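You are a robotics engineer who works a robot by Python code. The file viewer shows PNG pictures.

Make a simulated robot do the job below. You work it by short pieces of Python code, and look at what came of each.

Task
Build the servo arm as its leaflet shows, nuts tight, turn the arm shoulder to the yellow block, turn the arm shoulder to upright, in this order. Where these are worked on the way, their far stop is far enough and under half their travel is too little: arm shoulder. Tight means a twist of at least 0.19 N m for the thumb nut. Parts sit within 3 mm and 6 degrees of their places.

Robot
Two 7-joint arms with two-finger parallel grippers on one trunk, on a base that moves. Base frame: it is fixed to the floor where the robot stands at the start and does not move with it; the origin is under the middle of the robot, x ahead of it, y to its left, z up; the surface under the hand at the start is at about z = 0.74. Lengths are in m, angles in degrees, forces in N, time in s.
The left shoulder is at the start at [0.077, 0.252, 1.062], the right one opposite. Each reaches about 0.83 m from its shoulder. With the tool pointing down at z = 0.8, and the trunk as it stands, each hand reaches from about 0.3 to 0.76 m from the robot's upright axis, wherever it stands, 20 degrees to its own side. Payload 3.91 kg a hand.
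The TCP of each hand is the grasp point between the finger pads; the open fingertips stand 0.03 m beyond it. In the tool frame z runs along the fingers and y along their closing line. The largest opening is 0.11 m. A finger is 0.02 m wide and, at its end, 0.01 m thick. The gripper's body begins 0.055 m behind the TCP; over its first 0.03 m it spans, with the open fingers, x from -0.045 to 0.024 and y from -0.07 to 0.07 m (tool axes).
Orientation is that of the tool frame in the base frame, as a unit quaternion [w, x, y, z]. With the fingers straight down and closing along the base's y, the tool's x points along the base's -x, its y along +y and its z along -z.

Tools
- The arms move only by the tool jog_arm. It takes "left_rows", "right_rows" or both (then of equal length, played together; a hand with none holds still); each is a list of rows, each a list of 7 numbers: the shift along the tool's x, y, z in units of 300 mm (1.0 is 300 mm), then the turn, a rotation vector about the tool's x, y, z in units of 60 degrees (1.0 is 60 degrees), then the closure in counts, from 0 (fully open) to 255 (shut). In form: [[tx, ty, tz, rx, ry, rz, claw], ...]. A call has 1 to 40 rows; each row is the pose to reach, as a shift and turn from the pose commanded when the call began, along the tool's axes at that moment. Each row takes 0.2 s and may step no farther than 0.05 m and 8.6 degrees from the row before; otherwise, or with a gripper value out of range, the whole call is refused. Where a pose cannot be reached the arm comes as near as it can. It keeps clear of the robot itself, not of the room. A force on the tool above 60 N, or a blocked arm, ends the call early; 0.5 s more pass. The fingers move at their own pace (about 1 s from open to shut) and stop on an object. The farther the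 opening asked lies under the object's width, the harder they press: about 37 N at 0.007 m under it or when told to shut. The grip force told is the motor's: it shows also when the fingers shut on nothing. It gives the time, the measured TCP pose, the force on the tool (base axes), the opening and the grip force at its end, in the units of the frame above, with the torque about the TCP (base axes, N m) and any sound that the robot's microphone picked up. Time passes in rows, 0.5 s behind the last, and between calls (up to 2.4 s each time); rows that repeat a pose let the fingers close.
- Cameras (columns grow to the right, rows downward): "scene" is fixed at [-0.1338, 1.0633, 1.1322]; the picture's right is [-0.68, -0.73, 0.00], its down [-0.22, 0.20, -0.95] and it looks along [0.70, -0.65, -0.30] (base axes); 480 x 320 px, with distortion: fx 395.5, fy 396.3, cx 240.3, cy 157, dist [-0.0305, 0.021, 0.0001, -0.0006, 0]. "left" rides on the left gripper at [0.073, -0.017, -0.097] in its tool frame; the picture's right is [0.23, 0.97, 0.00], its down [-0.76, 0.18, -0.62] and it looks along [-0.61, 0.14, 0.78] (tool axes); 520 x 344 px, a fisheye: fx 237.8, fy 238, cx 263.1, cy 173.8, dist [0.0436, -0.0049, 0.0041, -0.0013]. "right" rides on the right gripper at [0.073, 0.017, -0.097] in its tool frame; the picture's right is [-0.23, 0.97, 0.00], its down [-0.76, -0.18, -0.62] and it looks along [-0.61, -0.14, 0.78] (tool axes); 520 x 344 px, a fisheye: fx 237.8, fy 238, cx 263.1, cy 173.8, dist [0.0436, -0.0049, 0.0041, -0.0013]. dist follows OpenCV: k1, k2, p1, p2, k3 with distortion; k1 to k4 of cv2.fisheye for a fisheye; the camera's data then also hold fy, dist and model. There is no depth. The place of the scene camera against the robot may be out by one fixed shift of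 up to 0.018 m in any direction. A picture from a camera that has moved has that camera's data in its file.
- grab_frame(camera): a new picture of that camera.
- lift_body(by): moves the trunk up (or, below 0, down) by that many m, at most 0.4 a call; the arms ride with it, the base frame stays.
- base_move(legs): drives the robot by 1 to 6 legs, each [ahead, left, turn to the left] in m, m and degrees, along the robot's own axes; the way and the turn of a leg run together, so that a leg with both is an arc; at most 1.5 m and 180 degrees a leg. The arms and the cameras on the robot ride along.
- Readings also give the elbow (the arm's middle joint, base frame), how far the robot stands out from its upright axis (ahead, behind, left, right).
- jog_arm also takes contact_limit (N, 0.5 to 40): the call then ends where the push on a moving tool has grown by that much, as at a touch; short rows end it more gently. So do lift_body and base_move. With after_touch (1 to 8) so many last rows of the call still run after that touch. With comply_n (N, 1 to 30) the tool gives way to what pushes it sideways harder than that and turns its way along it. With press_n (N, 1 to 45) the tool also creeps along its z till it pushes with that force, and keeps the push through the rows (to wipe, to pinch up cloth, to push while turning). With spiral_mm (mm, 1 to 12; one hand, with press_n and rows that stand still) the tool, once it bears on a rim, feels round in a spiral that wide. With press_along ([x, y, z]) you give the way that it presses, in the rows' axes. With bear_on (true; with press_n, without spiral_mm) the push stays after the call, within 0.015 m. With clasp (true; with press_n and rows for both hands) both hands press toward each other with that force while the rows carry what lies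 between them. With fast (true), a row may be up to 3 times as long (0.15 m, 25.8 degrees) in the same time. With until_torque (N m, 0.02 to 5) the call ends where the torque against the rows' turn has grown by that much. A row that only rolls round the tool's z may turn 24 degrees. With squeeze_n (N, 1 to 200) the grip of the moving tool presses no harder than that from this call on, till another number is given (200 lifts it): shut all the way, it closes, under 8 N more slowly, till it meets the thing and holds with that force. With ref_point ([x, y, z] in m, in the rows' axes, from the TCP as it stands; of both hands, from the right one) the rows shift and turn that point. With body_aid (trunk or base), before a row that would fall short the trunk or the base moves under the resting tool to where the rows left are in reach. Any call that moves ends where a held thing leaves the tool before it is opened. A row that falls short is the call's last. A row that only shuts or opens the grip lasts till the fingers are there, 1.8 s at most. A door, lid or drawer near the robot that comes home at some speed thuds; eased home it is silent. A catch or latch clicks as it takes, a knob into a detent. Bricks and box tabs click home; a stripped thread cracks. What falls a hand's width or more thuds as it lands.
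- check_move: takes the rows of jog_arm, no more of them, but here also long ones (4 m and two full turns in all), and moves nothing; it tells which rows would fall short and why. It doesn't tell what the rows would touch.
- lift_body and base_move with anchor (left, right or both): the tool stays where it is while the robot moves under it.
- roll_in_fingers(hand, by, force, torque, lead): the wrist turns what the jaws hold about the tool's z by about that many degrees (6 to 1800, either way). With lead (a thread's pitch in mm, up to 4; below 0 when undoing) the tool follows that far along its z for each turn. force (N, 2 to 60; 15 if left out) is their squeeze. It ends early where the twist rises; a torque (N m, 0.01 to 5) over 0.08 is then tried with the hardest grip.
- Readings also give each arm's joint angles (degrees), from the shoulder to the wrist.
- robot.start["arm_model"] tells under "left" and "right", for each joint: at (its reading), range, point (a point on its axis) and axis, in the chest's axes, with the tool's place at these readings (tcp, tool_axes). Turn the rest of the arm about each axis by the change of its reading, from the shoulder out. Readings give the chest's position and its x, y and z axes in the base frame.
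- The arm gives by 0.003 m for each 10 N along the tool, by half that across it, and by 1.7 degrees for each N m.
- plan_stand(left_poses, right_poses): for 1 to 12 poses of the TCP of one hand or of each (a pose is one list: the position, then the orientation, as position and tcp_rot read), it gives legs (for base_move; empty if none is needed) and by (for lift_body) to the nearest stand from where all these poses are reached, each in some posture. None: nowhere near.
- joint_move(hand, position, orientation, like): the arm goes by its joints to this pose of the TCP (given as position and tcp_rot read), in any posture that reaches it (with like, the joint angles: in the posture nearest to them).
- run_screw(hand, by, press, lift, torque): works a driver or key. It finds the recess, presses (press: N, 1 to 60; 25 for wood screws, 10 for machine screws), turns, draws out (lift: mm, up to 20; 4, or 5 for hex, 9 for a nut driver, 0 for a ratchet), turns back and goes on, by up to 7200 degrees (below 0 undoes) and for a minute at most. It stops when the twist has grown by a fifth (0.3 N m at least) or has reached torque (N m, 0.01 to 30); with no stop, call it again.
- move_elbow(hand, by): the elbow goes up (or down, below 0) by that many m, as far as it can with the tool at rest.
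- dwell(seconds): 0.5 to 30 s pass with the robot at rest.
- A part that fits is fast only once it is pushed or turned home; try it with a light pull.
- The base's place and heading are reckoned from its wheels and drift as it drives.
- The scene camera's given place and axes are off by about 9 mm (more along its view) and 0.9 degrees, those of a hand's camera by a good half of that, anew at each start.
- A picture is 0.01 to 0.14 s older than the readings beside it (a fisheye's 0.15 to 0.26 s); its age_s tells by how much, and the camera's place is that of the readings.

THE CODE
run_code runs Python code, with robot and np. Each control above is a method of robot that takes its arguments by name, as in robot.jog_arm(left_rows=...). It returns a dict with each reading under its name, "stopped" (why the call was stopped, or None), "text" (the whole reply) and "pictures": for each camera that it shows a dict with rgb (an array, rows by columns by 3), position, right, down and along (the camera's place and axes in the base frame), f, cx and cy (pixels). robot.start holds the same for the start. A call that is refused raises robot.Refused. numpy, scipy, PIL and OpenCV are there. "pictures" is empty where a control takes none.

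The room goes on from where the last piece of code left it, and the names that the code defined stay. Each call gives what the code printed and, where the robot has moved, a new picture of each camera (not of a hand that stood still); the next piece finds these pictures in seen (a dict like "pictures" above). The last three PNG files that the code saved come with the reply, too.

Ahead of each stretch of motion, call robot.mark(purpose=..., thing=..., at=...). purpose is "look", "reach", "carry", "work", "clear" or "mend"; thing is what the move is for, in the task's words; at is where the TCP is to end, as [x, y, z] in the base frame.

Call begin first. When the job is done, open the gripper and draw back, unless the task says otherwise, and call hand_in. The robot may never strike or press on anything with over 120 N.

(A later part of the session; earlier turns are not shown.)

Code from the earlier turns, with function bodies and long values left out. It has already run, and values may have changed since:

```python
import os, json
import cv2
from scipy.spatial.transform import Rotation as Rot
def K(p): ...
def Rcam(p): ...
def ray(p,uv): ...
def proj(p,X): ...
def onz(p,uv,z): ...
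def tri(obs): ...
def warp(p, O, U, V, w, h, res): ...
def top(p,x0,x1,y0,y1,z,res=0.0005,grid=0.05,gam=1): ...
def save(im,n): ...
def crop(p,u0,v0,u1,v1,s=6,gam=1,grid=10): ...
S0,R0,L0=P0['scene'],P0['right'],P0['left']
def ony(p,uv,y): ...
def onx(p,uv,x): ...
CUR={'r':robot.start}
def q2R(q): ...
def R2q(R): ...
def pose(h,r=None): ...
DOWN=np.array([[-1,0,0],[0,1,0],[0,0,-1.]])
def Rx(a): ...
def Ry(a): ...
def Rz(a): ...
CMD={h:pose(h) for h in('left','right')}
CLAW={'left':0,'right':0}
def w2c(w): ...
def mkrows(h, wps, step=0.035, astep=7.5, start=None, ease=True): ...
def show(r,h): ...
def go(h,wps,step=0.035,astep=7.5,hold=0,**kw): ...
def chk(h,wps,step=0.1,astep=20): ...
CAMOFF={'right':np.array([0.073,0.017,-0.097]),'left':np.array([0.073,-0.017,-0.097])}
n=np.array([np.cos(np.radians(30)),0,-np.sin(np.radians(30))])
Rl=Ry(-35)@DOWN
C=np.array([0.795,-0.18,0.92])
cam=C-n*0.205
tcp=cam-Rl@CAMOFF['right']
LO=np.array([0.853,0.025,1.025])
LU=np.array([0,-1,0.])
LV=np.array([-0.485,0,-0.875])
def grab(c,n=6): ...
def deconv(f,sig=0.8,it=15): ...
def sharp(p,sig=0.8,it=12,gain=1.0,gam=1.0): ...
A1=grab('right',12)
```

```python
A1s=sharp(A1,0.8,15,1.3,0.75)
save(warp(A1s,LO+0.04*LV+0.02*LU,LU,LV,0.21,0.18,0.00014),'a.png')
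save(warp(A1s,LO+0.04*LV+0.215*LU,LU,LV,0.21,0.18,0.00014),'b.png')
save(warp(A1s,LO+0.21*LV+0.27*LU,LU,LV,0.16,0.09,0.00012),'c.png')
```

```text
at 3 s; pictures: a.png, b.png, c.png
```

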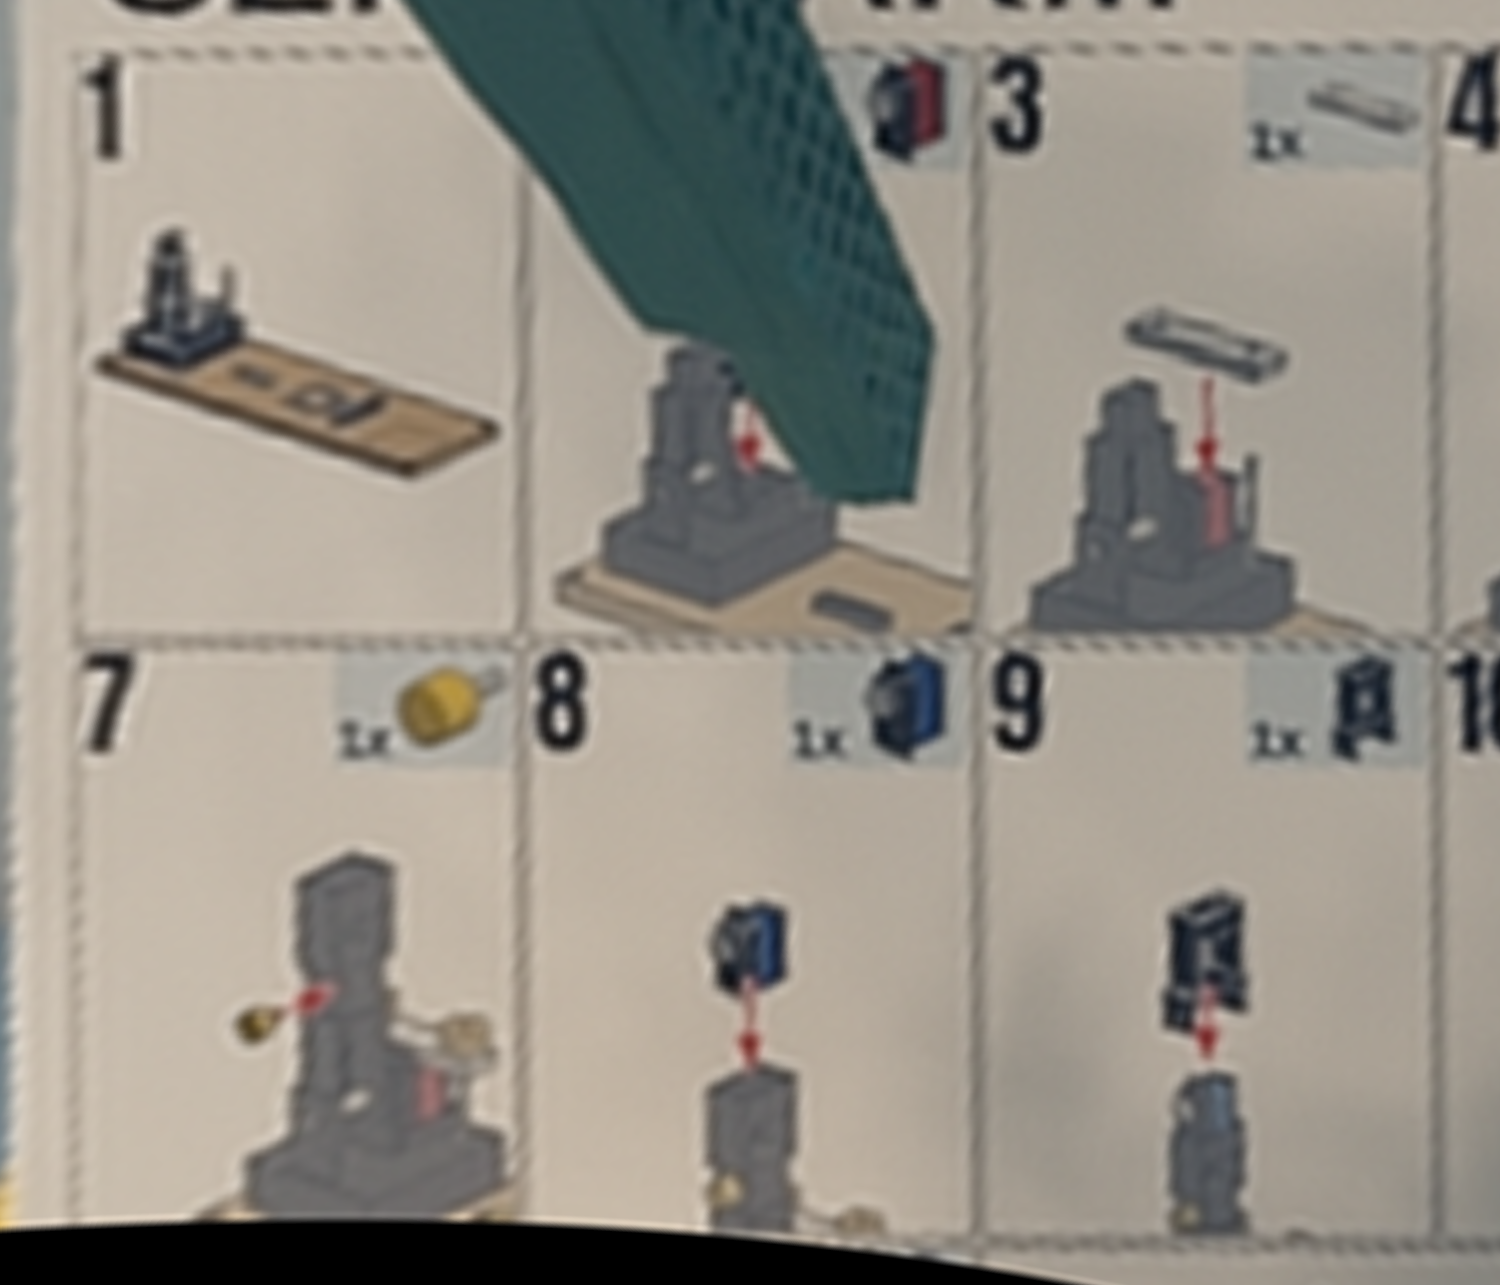

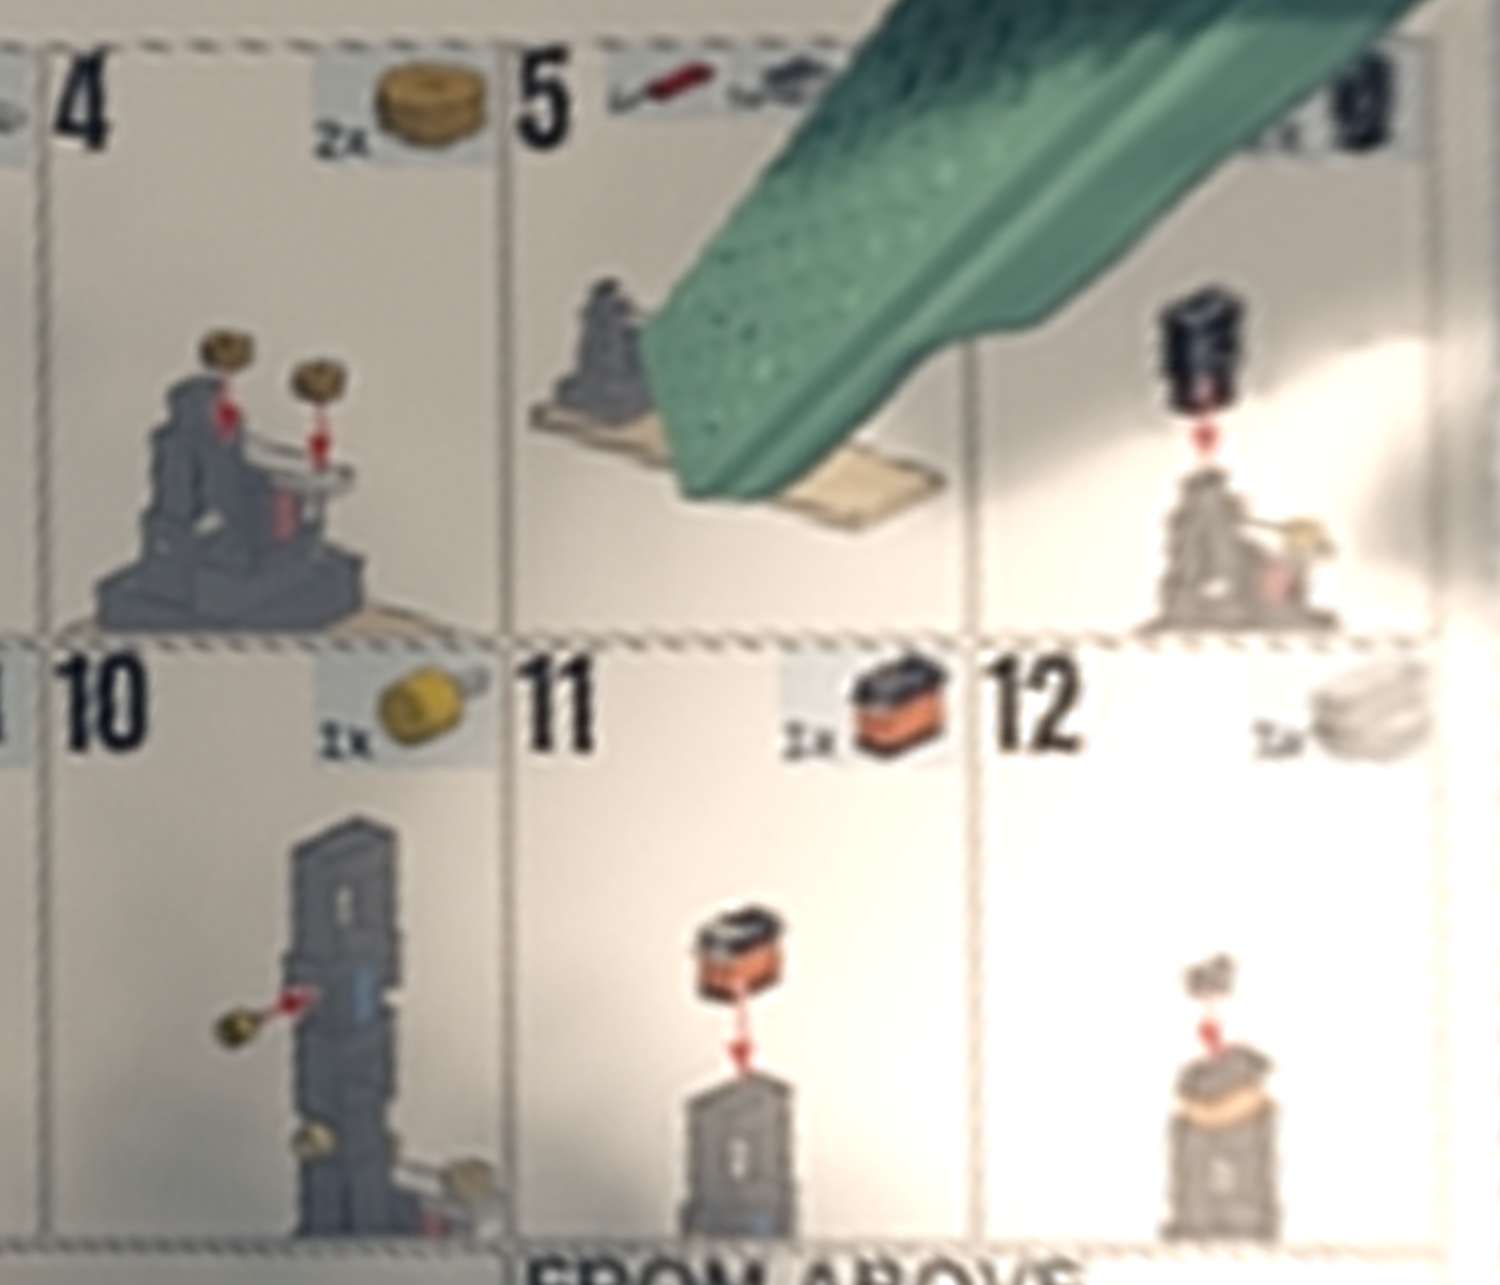

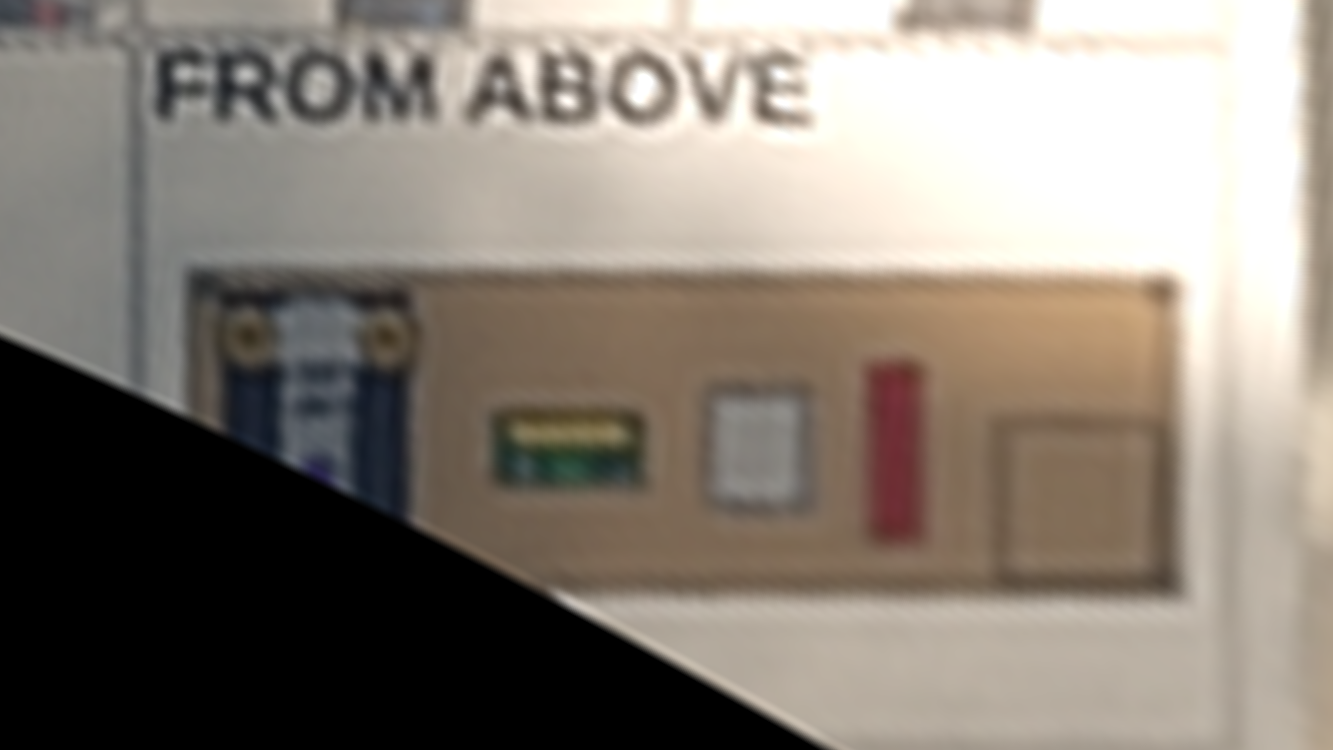

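```python
import time
Rm=Ry(-36)@DOWN
camm=np.array([0.612,-0.055,1.015]); tm=camm-Rm@CAMOFF['right']
R2=Ry(-29)@DOWN
cam2=np.array([0.575,-0.055,0.93]); t2=cam2-R2@CAMOFF['right']; print(tm,t2)
robot.mark(purpose='look',thing='servo arm leaflet',at=list(t2))
r=go('right',[(tm,Rm,0)],step=0.03)
A2=grab('right',10)
r=go('right',[(t2,R2,0)],step=0.03)
A3=grab('right',12)
A2s=sharp(A2,0.8,15,1.1,0.8);A3s=sharp(A3,0.8,15,1.2,0.8)
save(warp(A2s,LO+0.04*LV+0.08*LU,LU,LV,0.35,0.10,0.0002),'a.png')
save(warp(A3s,LO+0.2*LV+0.015*LU,LU,LV,0.16,0.11,0.00011),'b.png')
save(warp(A3s,LO+0.2*LV+0.15*LU,LU,LV,0.27,0.11,0.00016),'c.png')
```

```text
[ 0.72807341 -0.072       0.97943367] [ 0.68587377 -0.072       0.88055299]
t 4.4 stopped: None | p [ 0.7289 -0.0708  0.9808] z [ 0.589  0.003 -0.808] y [-0.003  1.     0.001] F [-0.1, -0.4, -0.2] M [0.01, 0.01, 0.04] w 0.1103 gf 0.0 q [128.2, 12.5, -87.1, 64.7, -115.7, 74.2, -125.0]
   > right joints allow a turn about the tool's z of: [320.0, -50.0]
t 5.7 stopped: None | p [ 0.6887 -0.0719  0.881 ] z [ 0.484  0.001 -0.875] y [0.001 1.    0.002] F [-0.4, 0.8, 0.1] M [0.01, 0.01, -0.01] w 0.1103 gf 0.0 q [120.8, 15.9, -90.1, 73.5, -116.3, 74.0, -118.6]
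   > right joints allow a turn about the tool's z of: [320.0, -50.0]
at 6 s; pictures: scene, right, a.png, b.png, c.png
```

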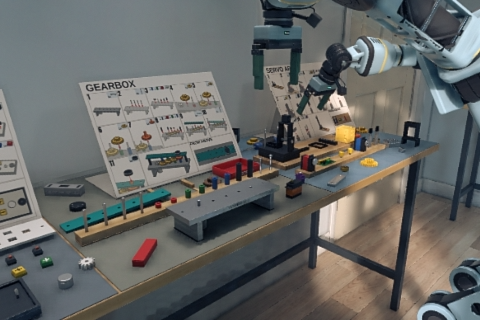

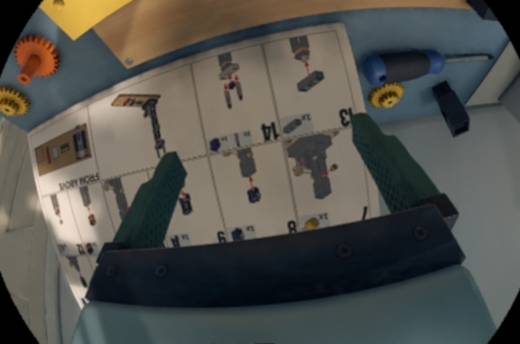

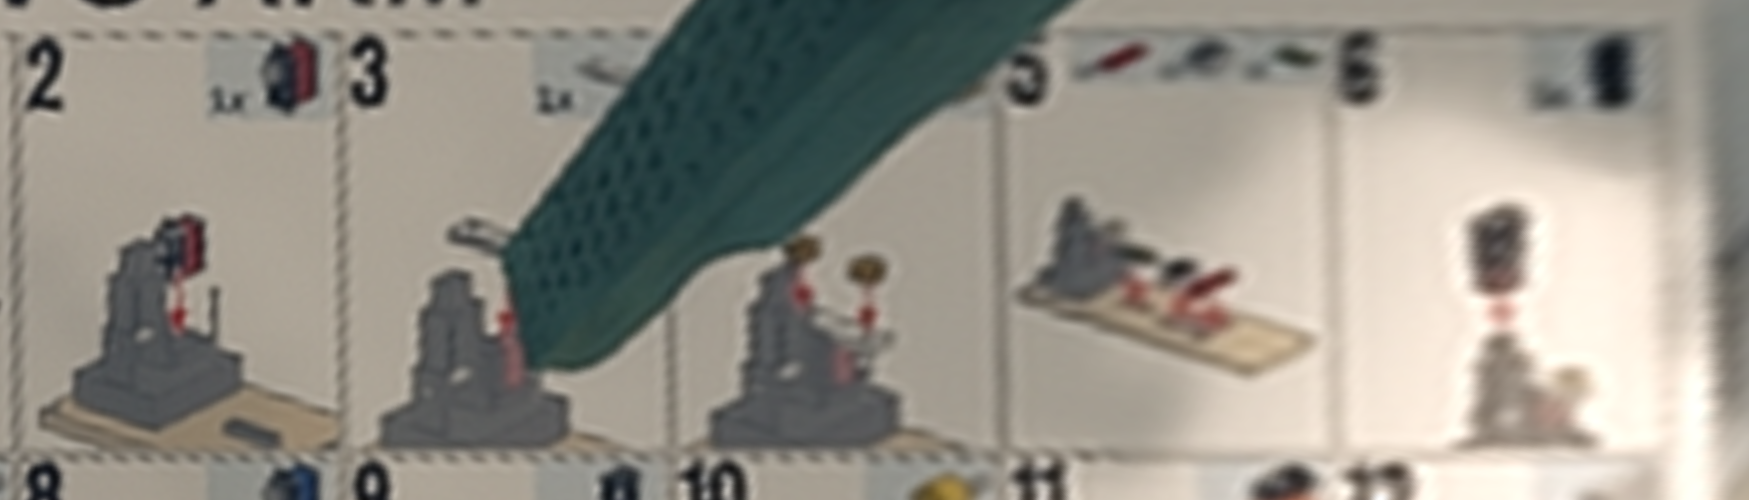

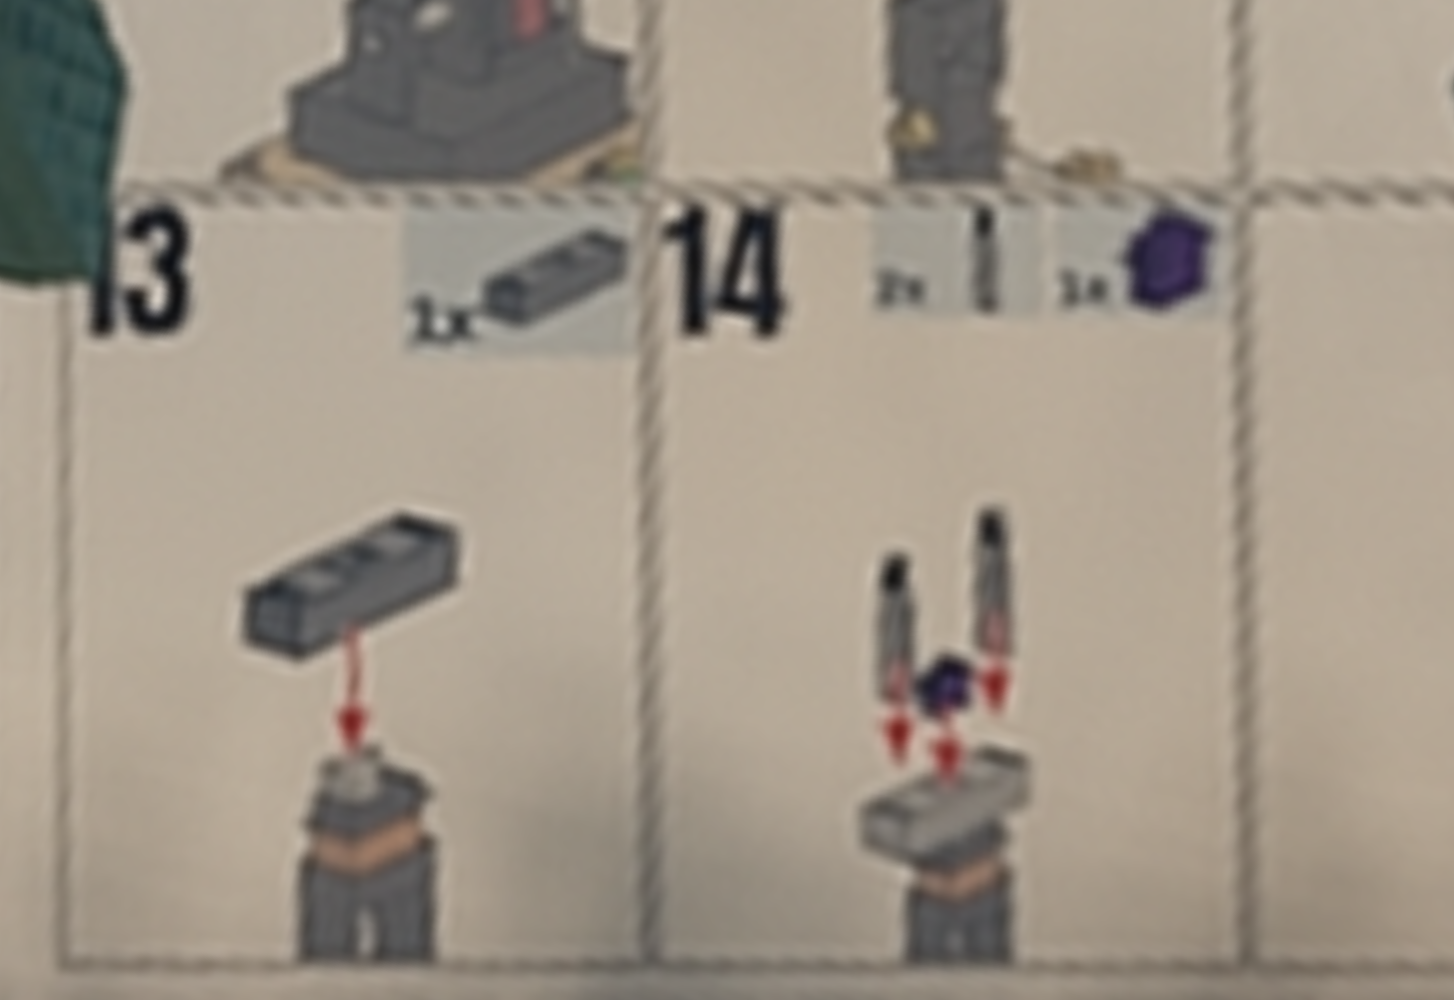

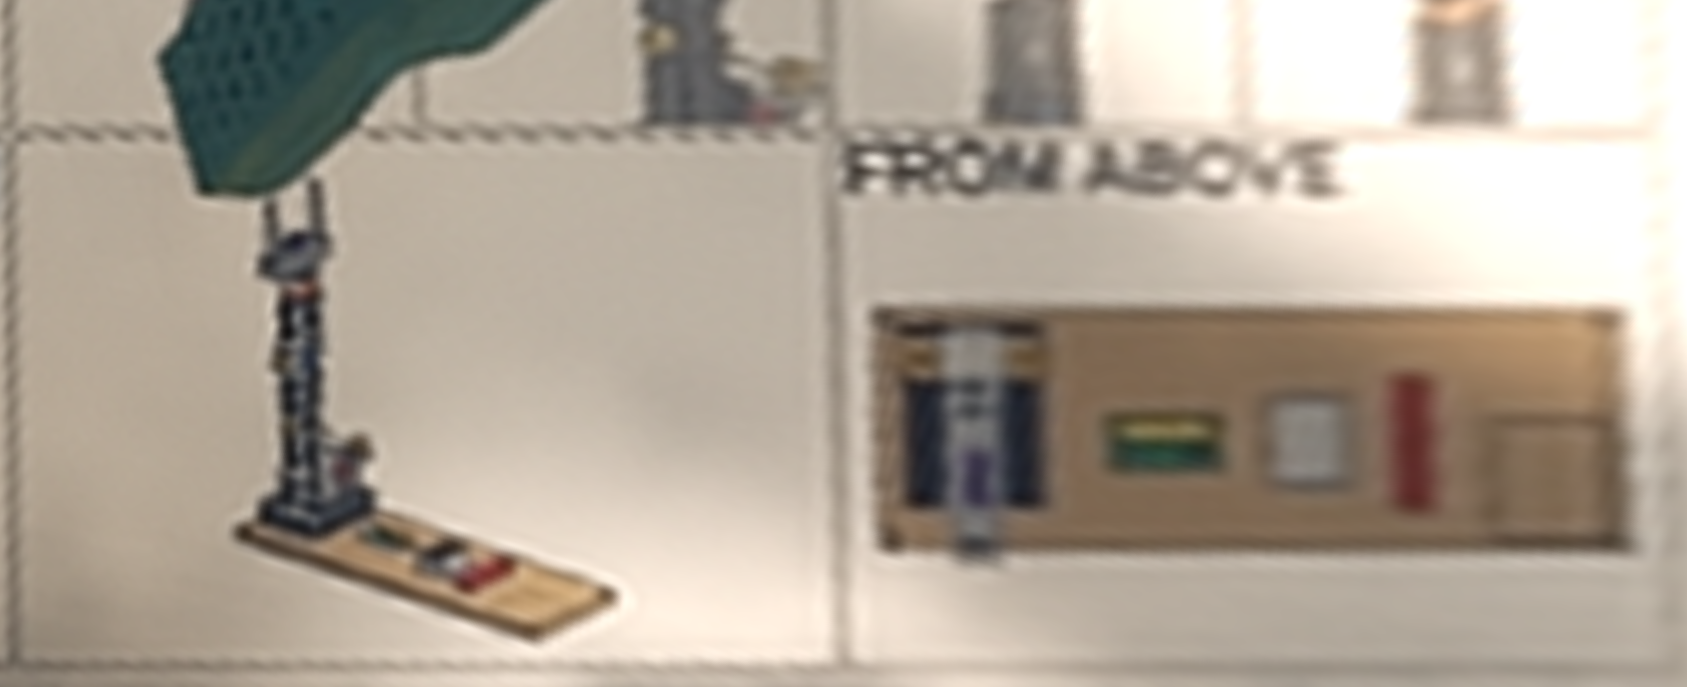

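```python
S1=grab('scene',12); L1=grab('left',12)
S1s=sharp(S1,0.7,12,1.2,0.7); L1s=sharp(L1,0.8,12,1.1,0.7)
save(crop(S1s,220,95,330,205,12),'a.png')
save(crop(S1s,30,160,200,290,8),'b.png')
save(crop(sharp(A3,0.8,12,1.5,0.55),380,0,520,160,8),'c.png')
```

```text
at 6 s; pictures: a.png, b.png, c.png
```

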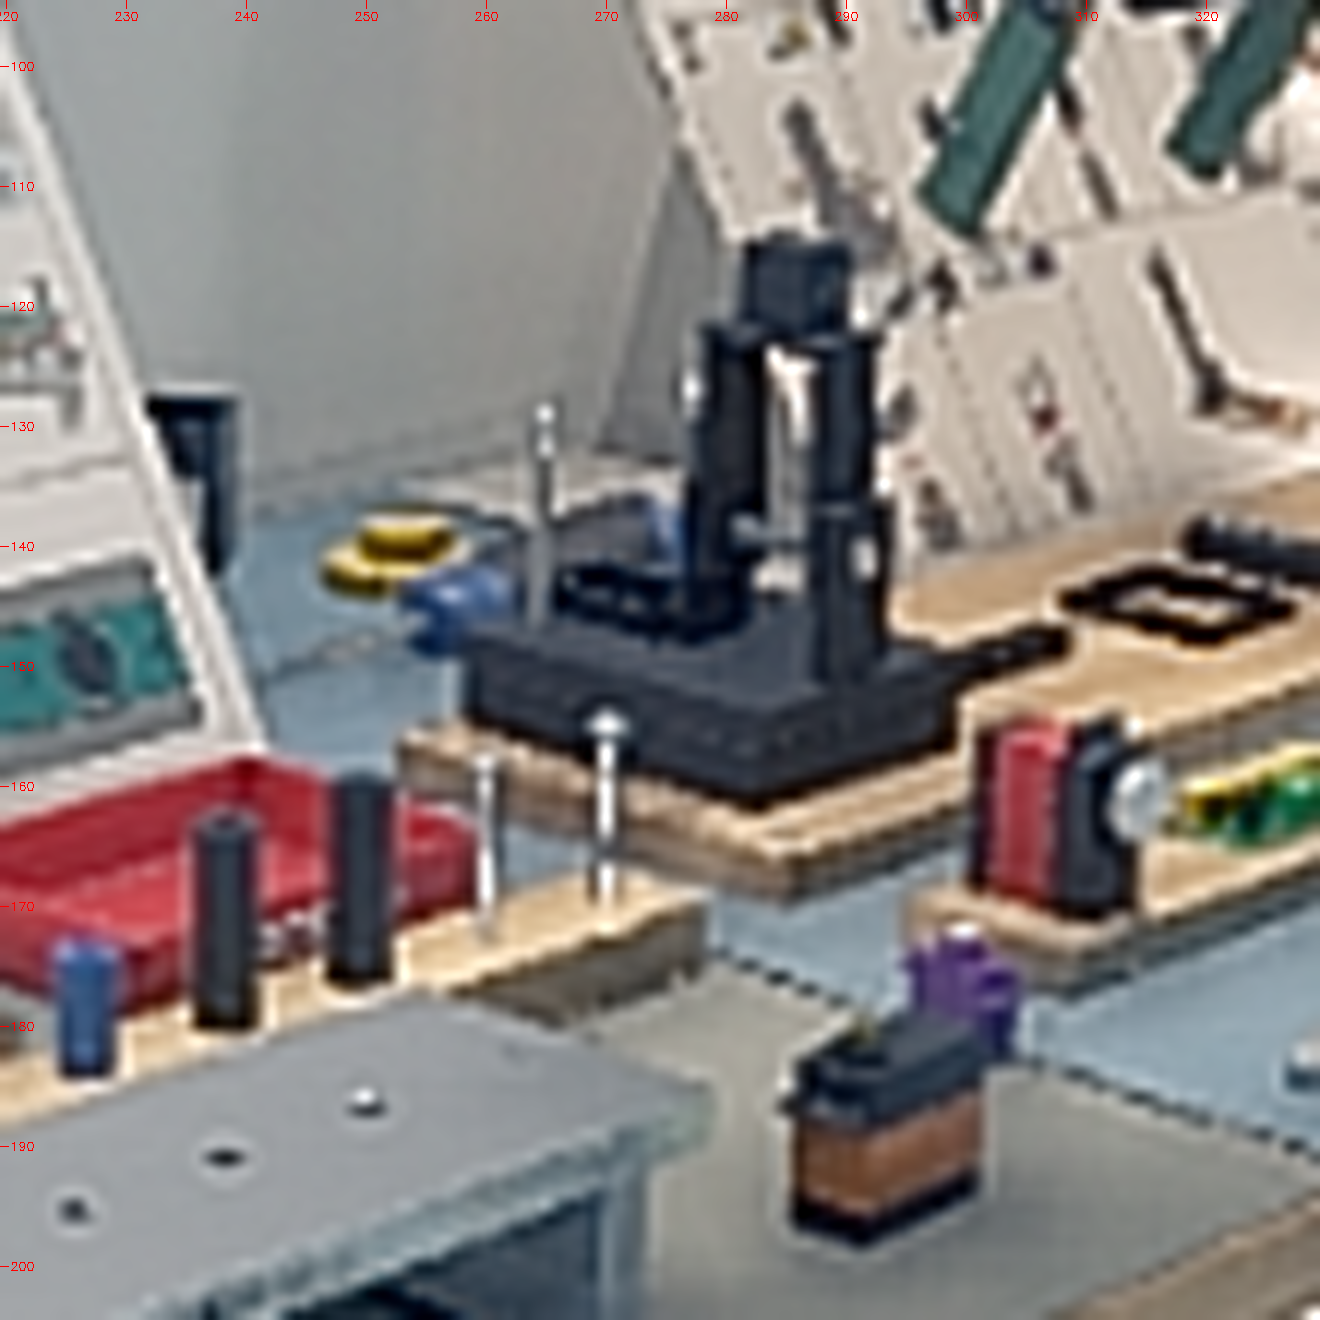

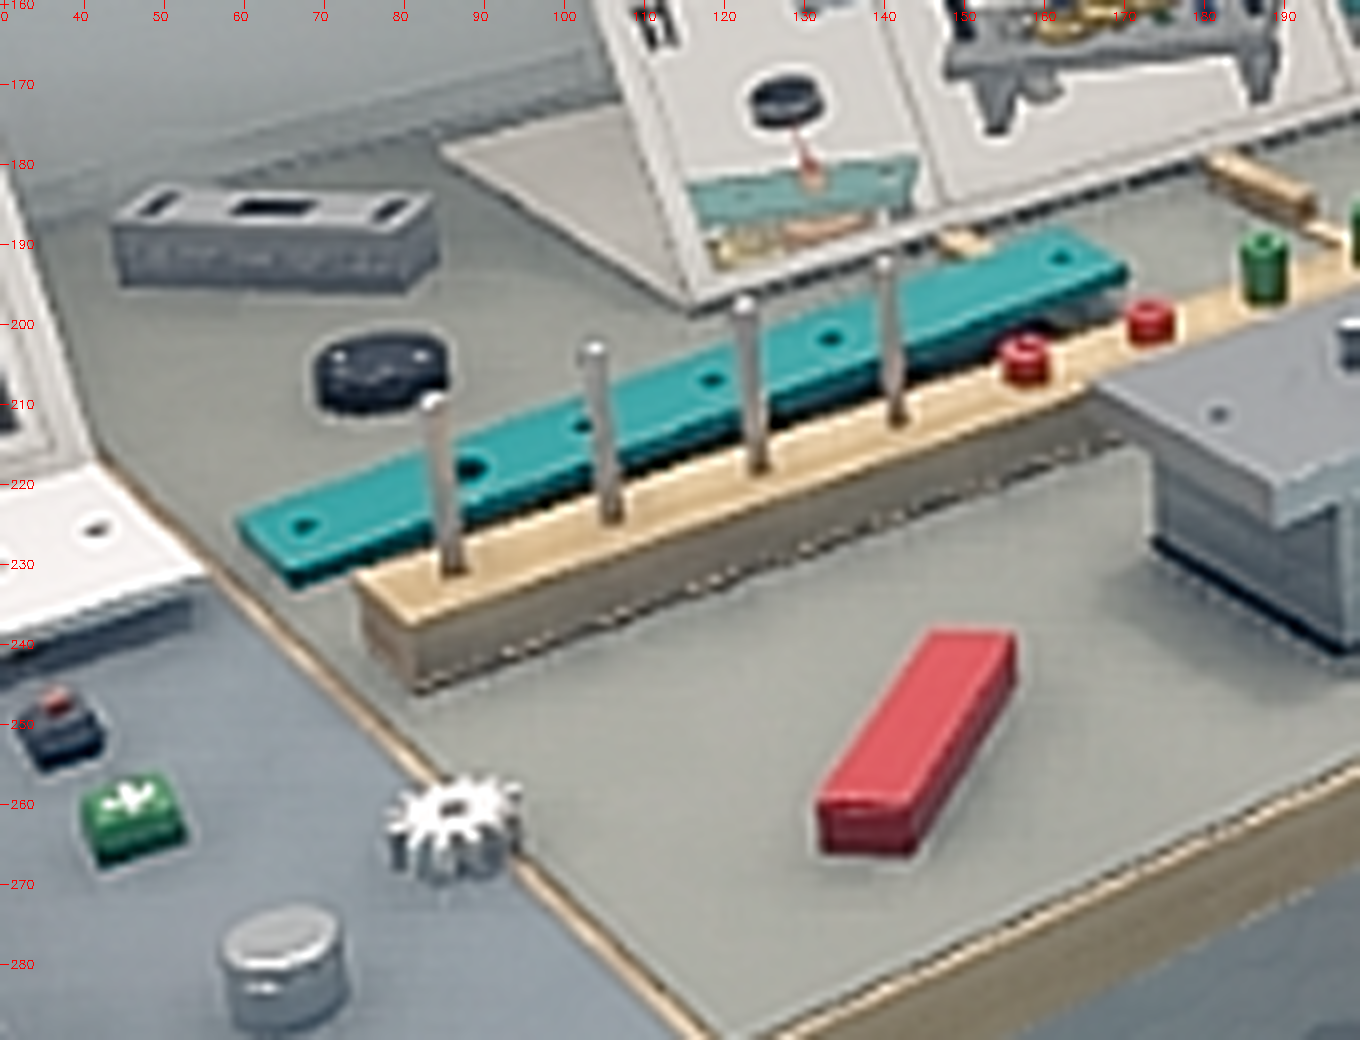

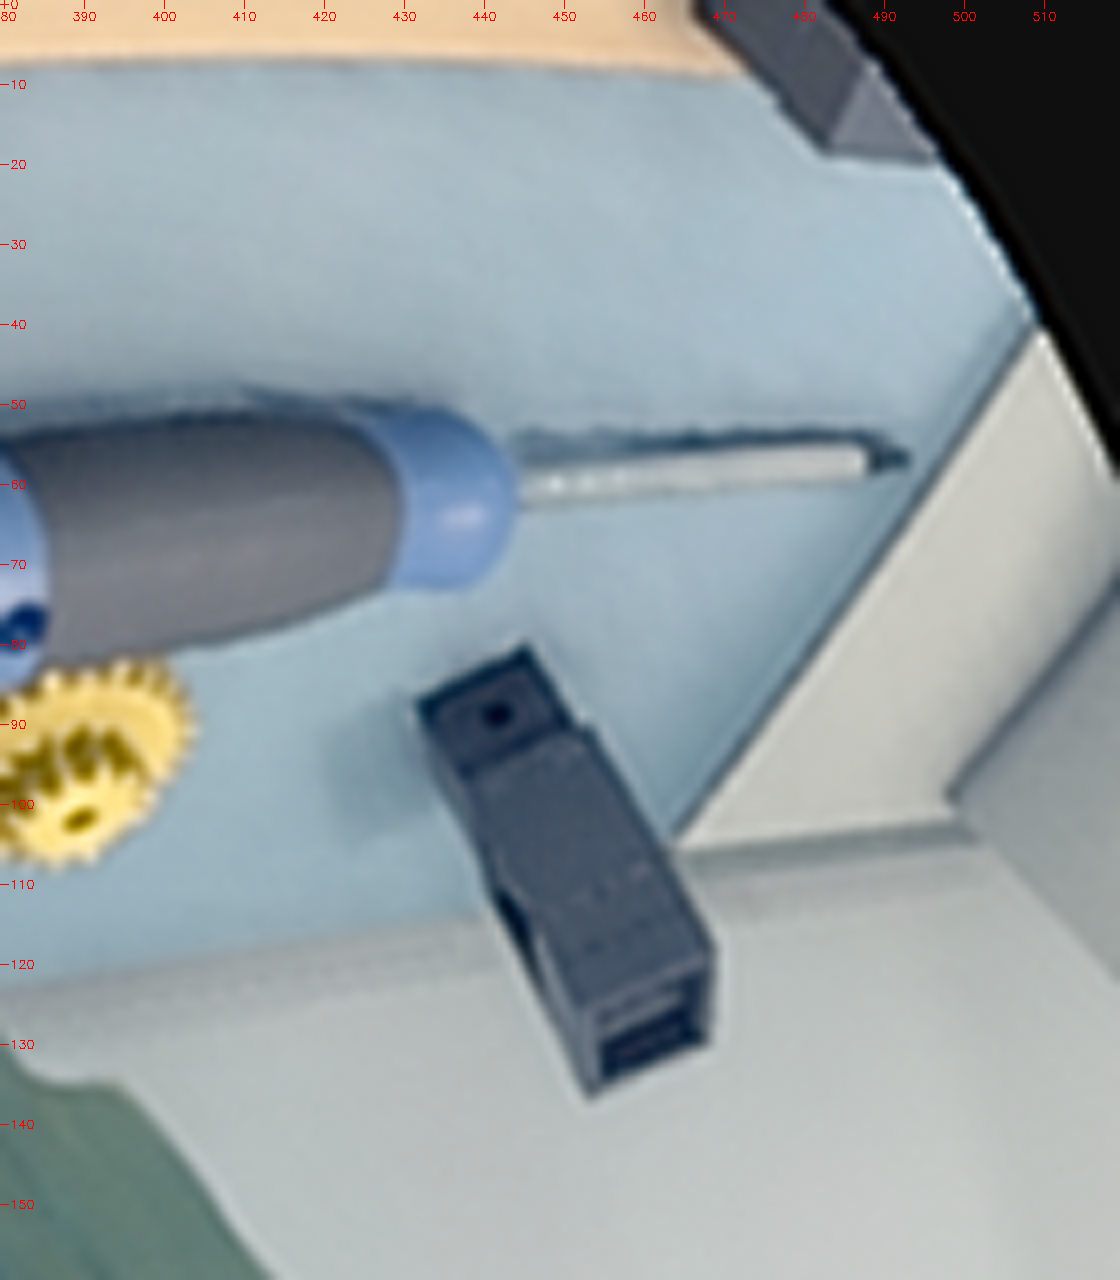

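```python
save(crop(L1s,60,0,290,170,6),'a.png')
save(top(L1s,0.34,0.75,0.05,0.85,0.75,0.0005),'b.png')
save(crop(sharp(A2,0.8,12,1.5,0.55),380,0,520,160,8),'c.png')
print('link top',tri([(A3,[460,128]),(S1,[234,128])]))
print('grip body',onz(S1,[[44,195],[80,196],[84,192]],0.74))
print('red',onz(S1,[[132,266],[144,266],[156,244]],0.74))
print('base', onz(S1,[[258,153],[282,161],[299,155]],0.755))
print('chest',CUR['r']['chest position'],CUR['r']['chest axes'],CUR['r']['robot x, y, heading'])
```

```text
link top (array([0.83631478, 0.17881417, 0.81551126]), [8.1, 8.1])
grip body [[0.88446322 0.79355428 0.74      ]
 [0.81521805 0.72862128 0.74      ]
 [0.83427123 0.71042567 0.74      ]]
red [[0.44005269 0.78735704 0.74      ]
 [0.42559811 0.77178032 0.74      ]
 [0.47745603 0.71521381 0.74      ]]
base [[0.73481004 0.16822174 0.755     ]
 [0.62455563 0.175016   0.755     ]
 [0.62826638 0.08724197 0.755     ]]
chest [0.0597, -0.0005, 1.0727] [[0.8454, 0.0, -0.5341], [0.0, 1.0, 0.0], [0.5341, 0.0, 0.8454]] [0.0007, -0.0036, -0.2]
at 6 s; pictures: a.png, b.png, c.png
```

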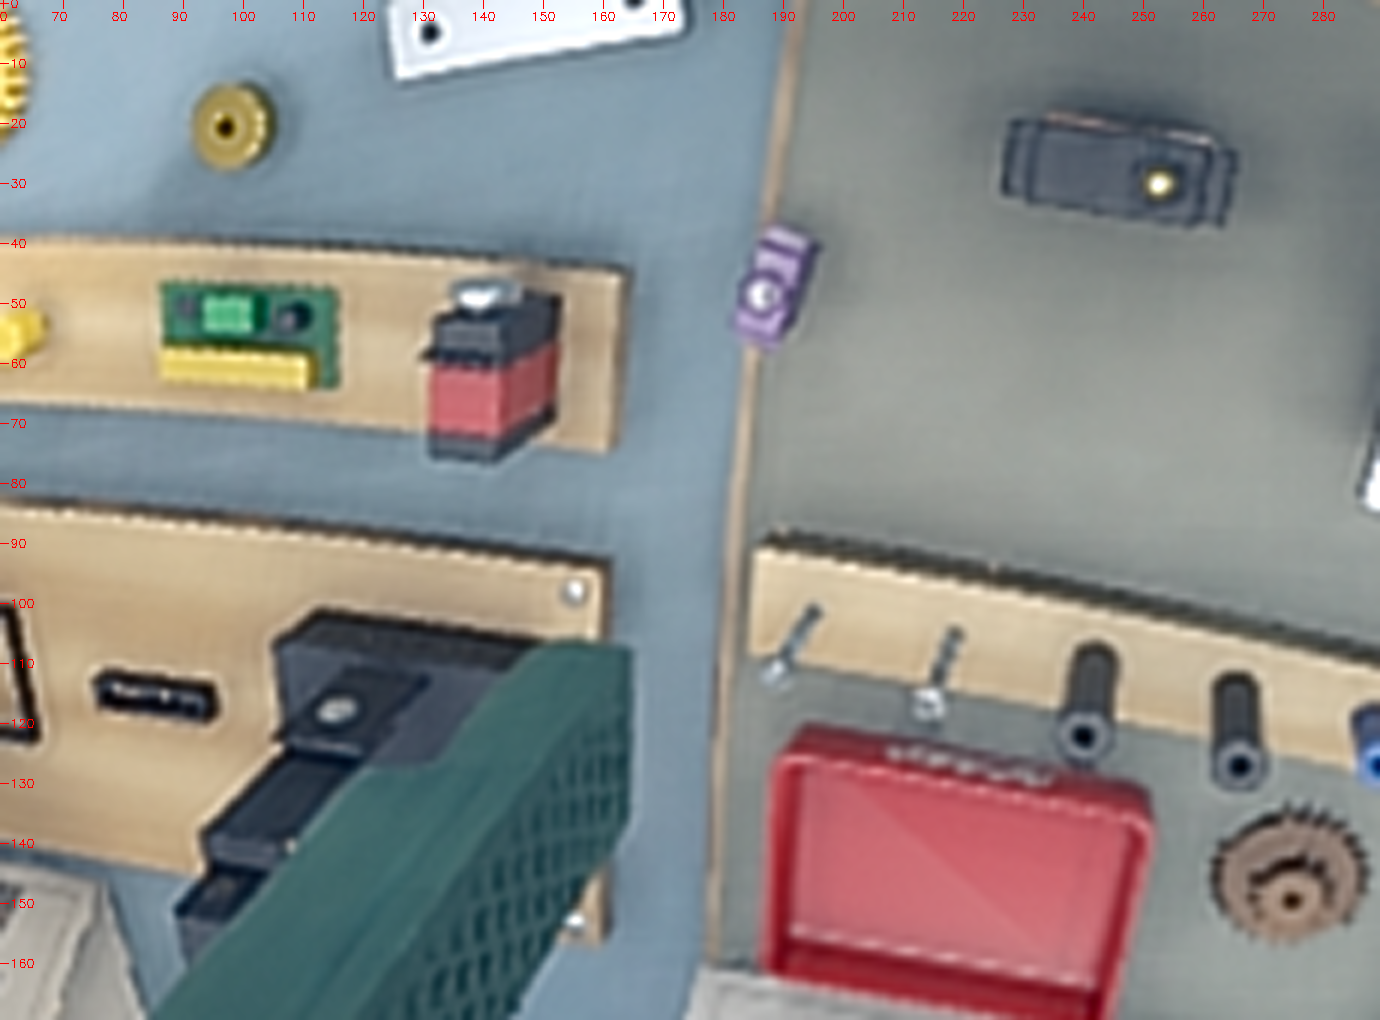

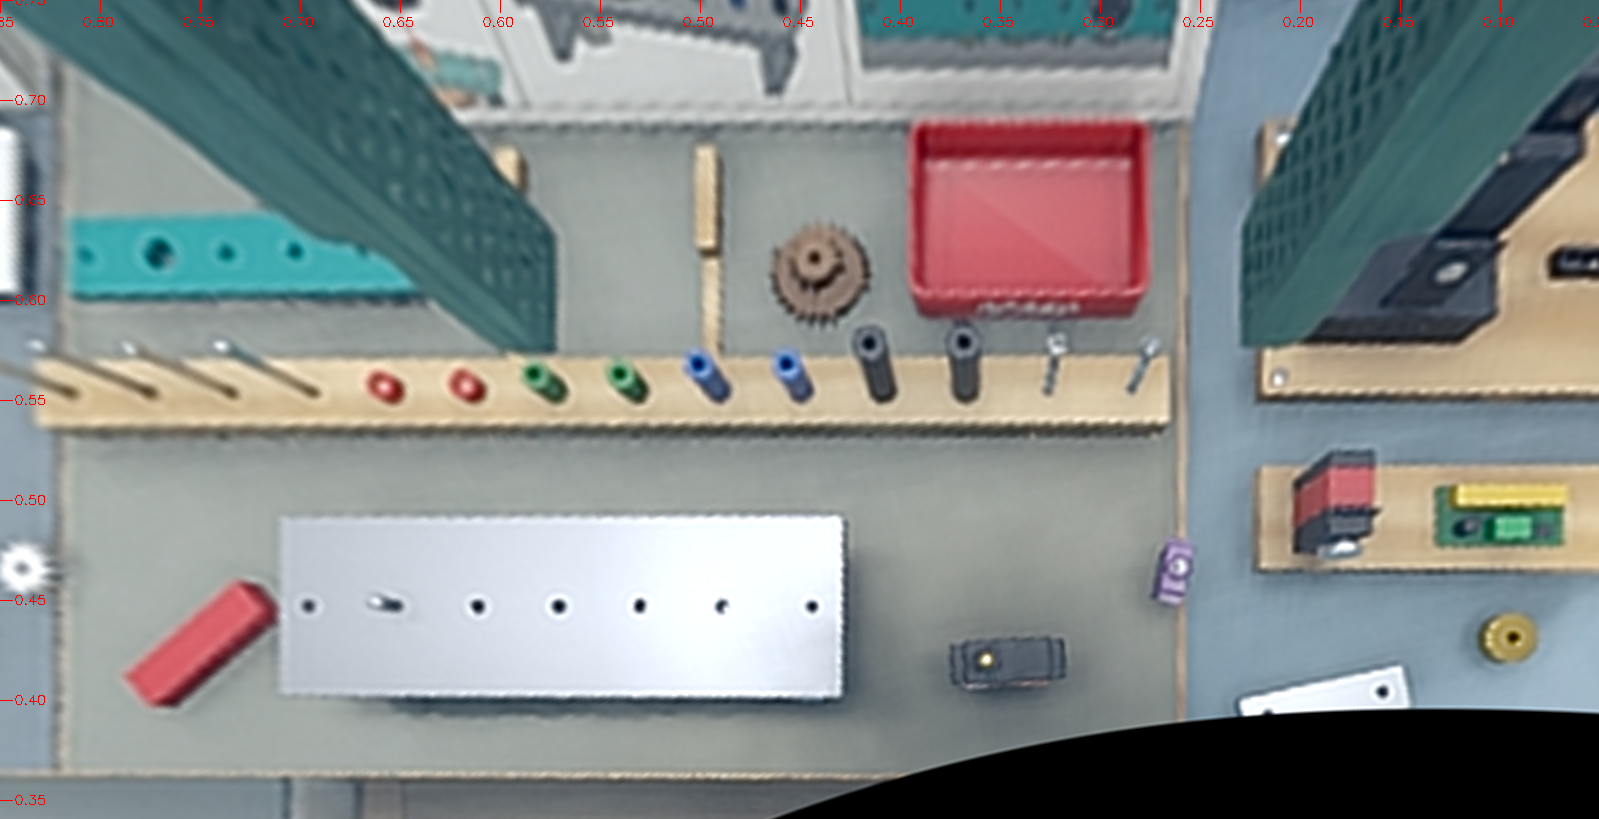

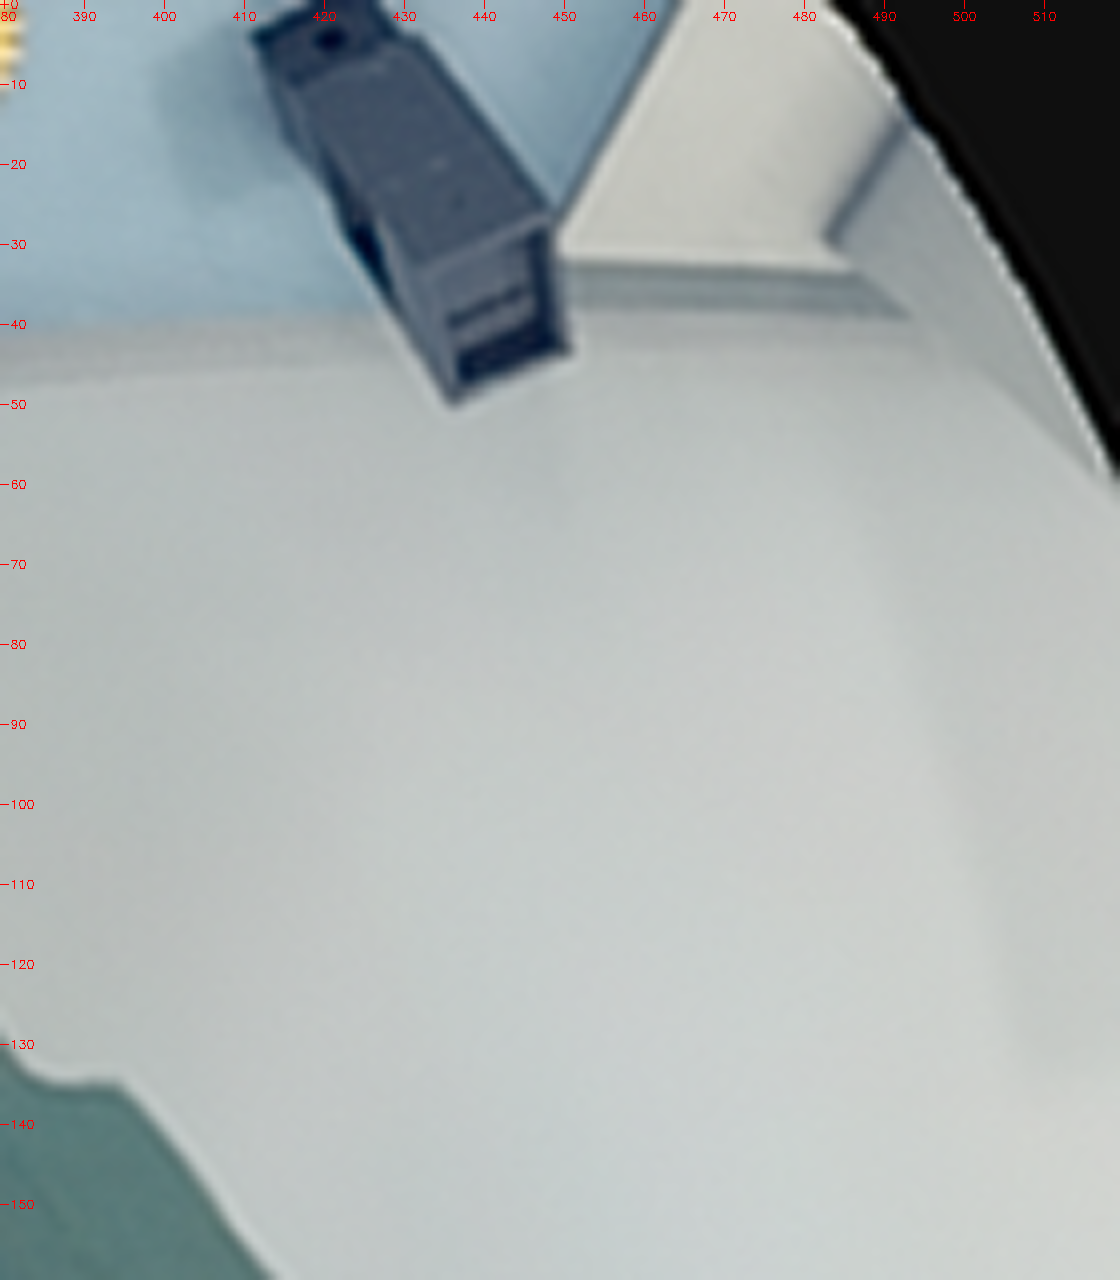

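```python
def overlay(p,pts,u0,v0,u1,v1,s=8,gam=1,col=(255,0,255),segs=None,grid=10):
    im=crop(p,u0,v0,u1,v1,s,gam,grid)
    f=lambda uv:(int(round((uv[0]-u0+.5)*s-.5)),int(round((uv[1]-v0+.5)*s-.5)))
    if pts is not None and len(pts):
        for uv in proj(p,pts): cv2.drawMarker(im,f(uv),col,cv2.MARKER_CROSS,9,1)
    for a,b in (segs or []):
        uv=proj(p,np.linspace(a,b,8))
        for i in range(7): cv2.line(im,f(uv[i]),f(uv[i+1]),col,1,cv2.LINE_AA)
    return im
pr,Rr=pose('right'); pl,Rl_=pose('left')
tips=np.array([[sx*0.01,sy*y,0.03] for sx in(-1,1) for sy in(-1,1) for y in(0.055,0.065)])
A3s=sharp(A3,0.8,12,1.2,0.7)
a=overlay(A3s,pr+tips@Rr.T,130,130,210,210,9); b=overlay(A3s,pr+tips@Rr.T,330,95,410,175,9)
c=overlay(L1s,pl+tips@Rl_.T,110,90,190,170,9); d=overlay(L1s,pl+tips@Rl_.T,315,125,395,205,9)
save(np.vstack([np.hstack([a,b]),np.hstack([c,d])]),'a.png')
print(Rr.T@(A3['position']-pr), Rcam(A3)@Rr)
print(Rl_.T@(L1['position']-pl), Rcam(L1)@Rl_)
print(onz(S1,[[470,292],[440,320]],0.0))
print(os.listdir('pics')[:10])
```

```text
[ 0.07368923  0.01776127 -0.09799436] [[-0.22677844  0.97395842 -0.00127317]
 [-0.76114296 -0.17804968 -0.62366375]
 [-0.60764023 -0.14044279  0.781762  ]]
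[ 0.07323386 -0.01676093 -0.09633386] [[ 0.22615235  0.9740503   0.00294765]
 [-0.76135752  0.17862428 -0.62314248]
 [-0.60748022  0.13872144  0.78208022]]
[[ 0.2608937  -0.7592332   0.        ]
 [ 0.28269796 -0.46627444  0.        ]]
['001_scene.png', '021_right.json', '065_left.png', '053_scene.png', '014_right.json', '001_right.png', '028_right.json', '015_right.json', '016_right.json', '054_scene.json']
at 6 s; pictures: a.png
```

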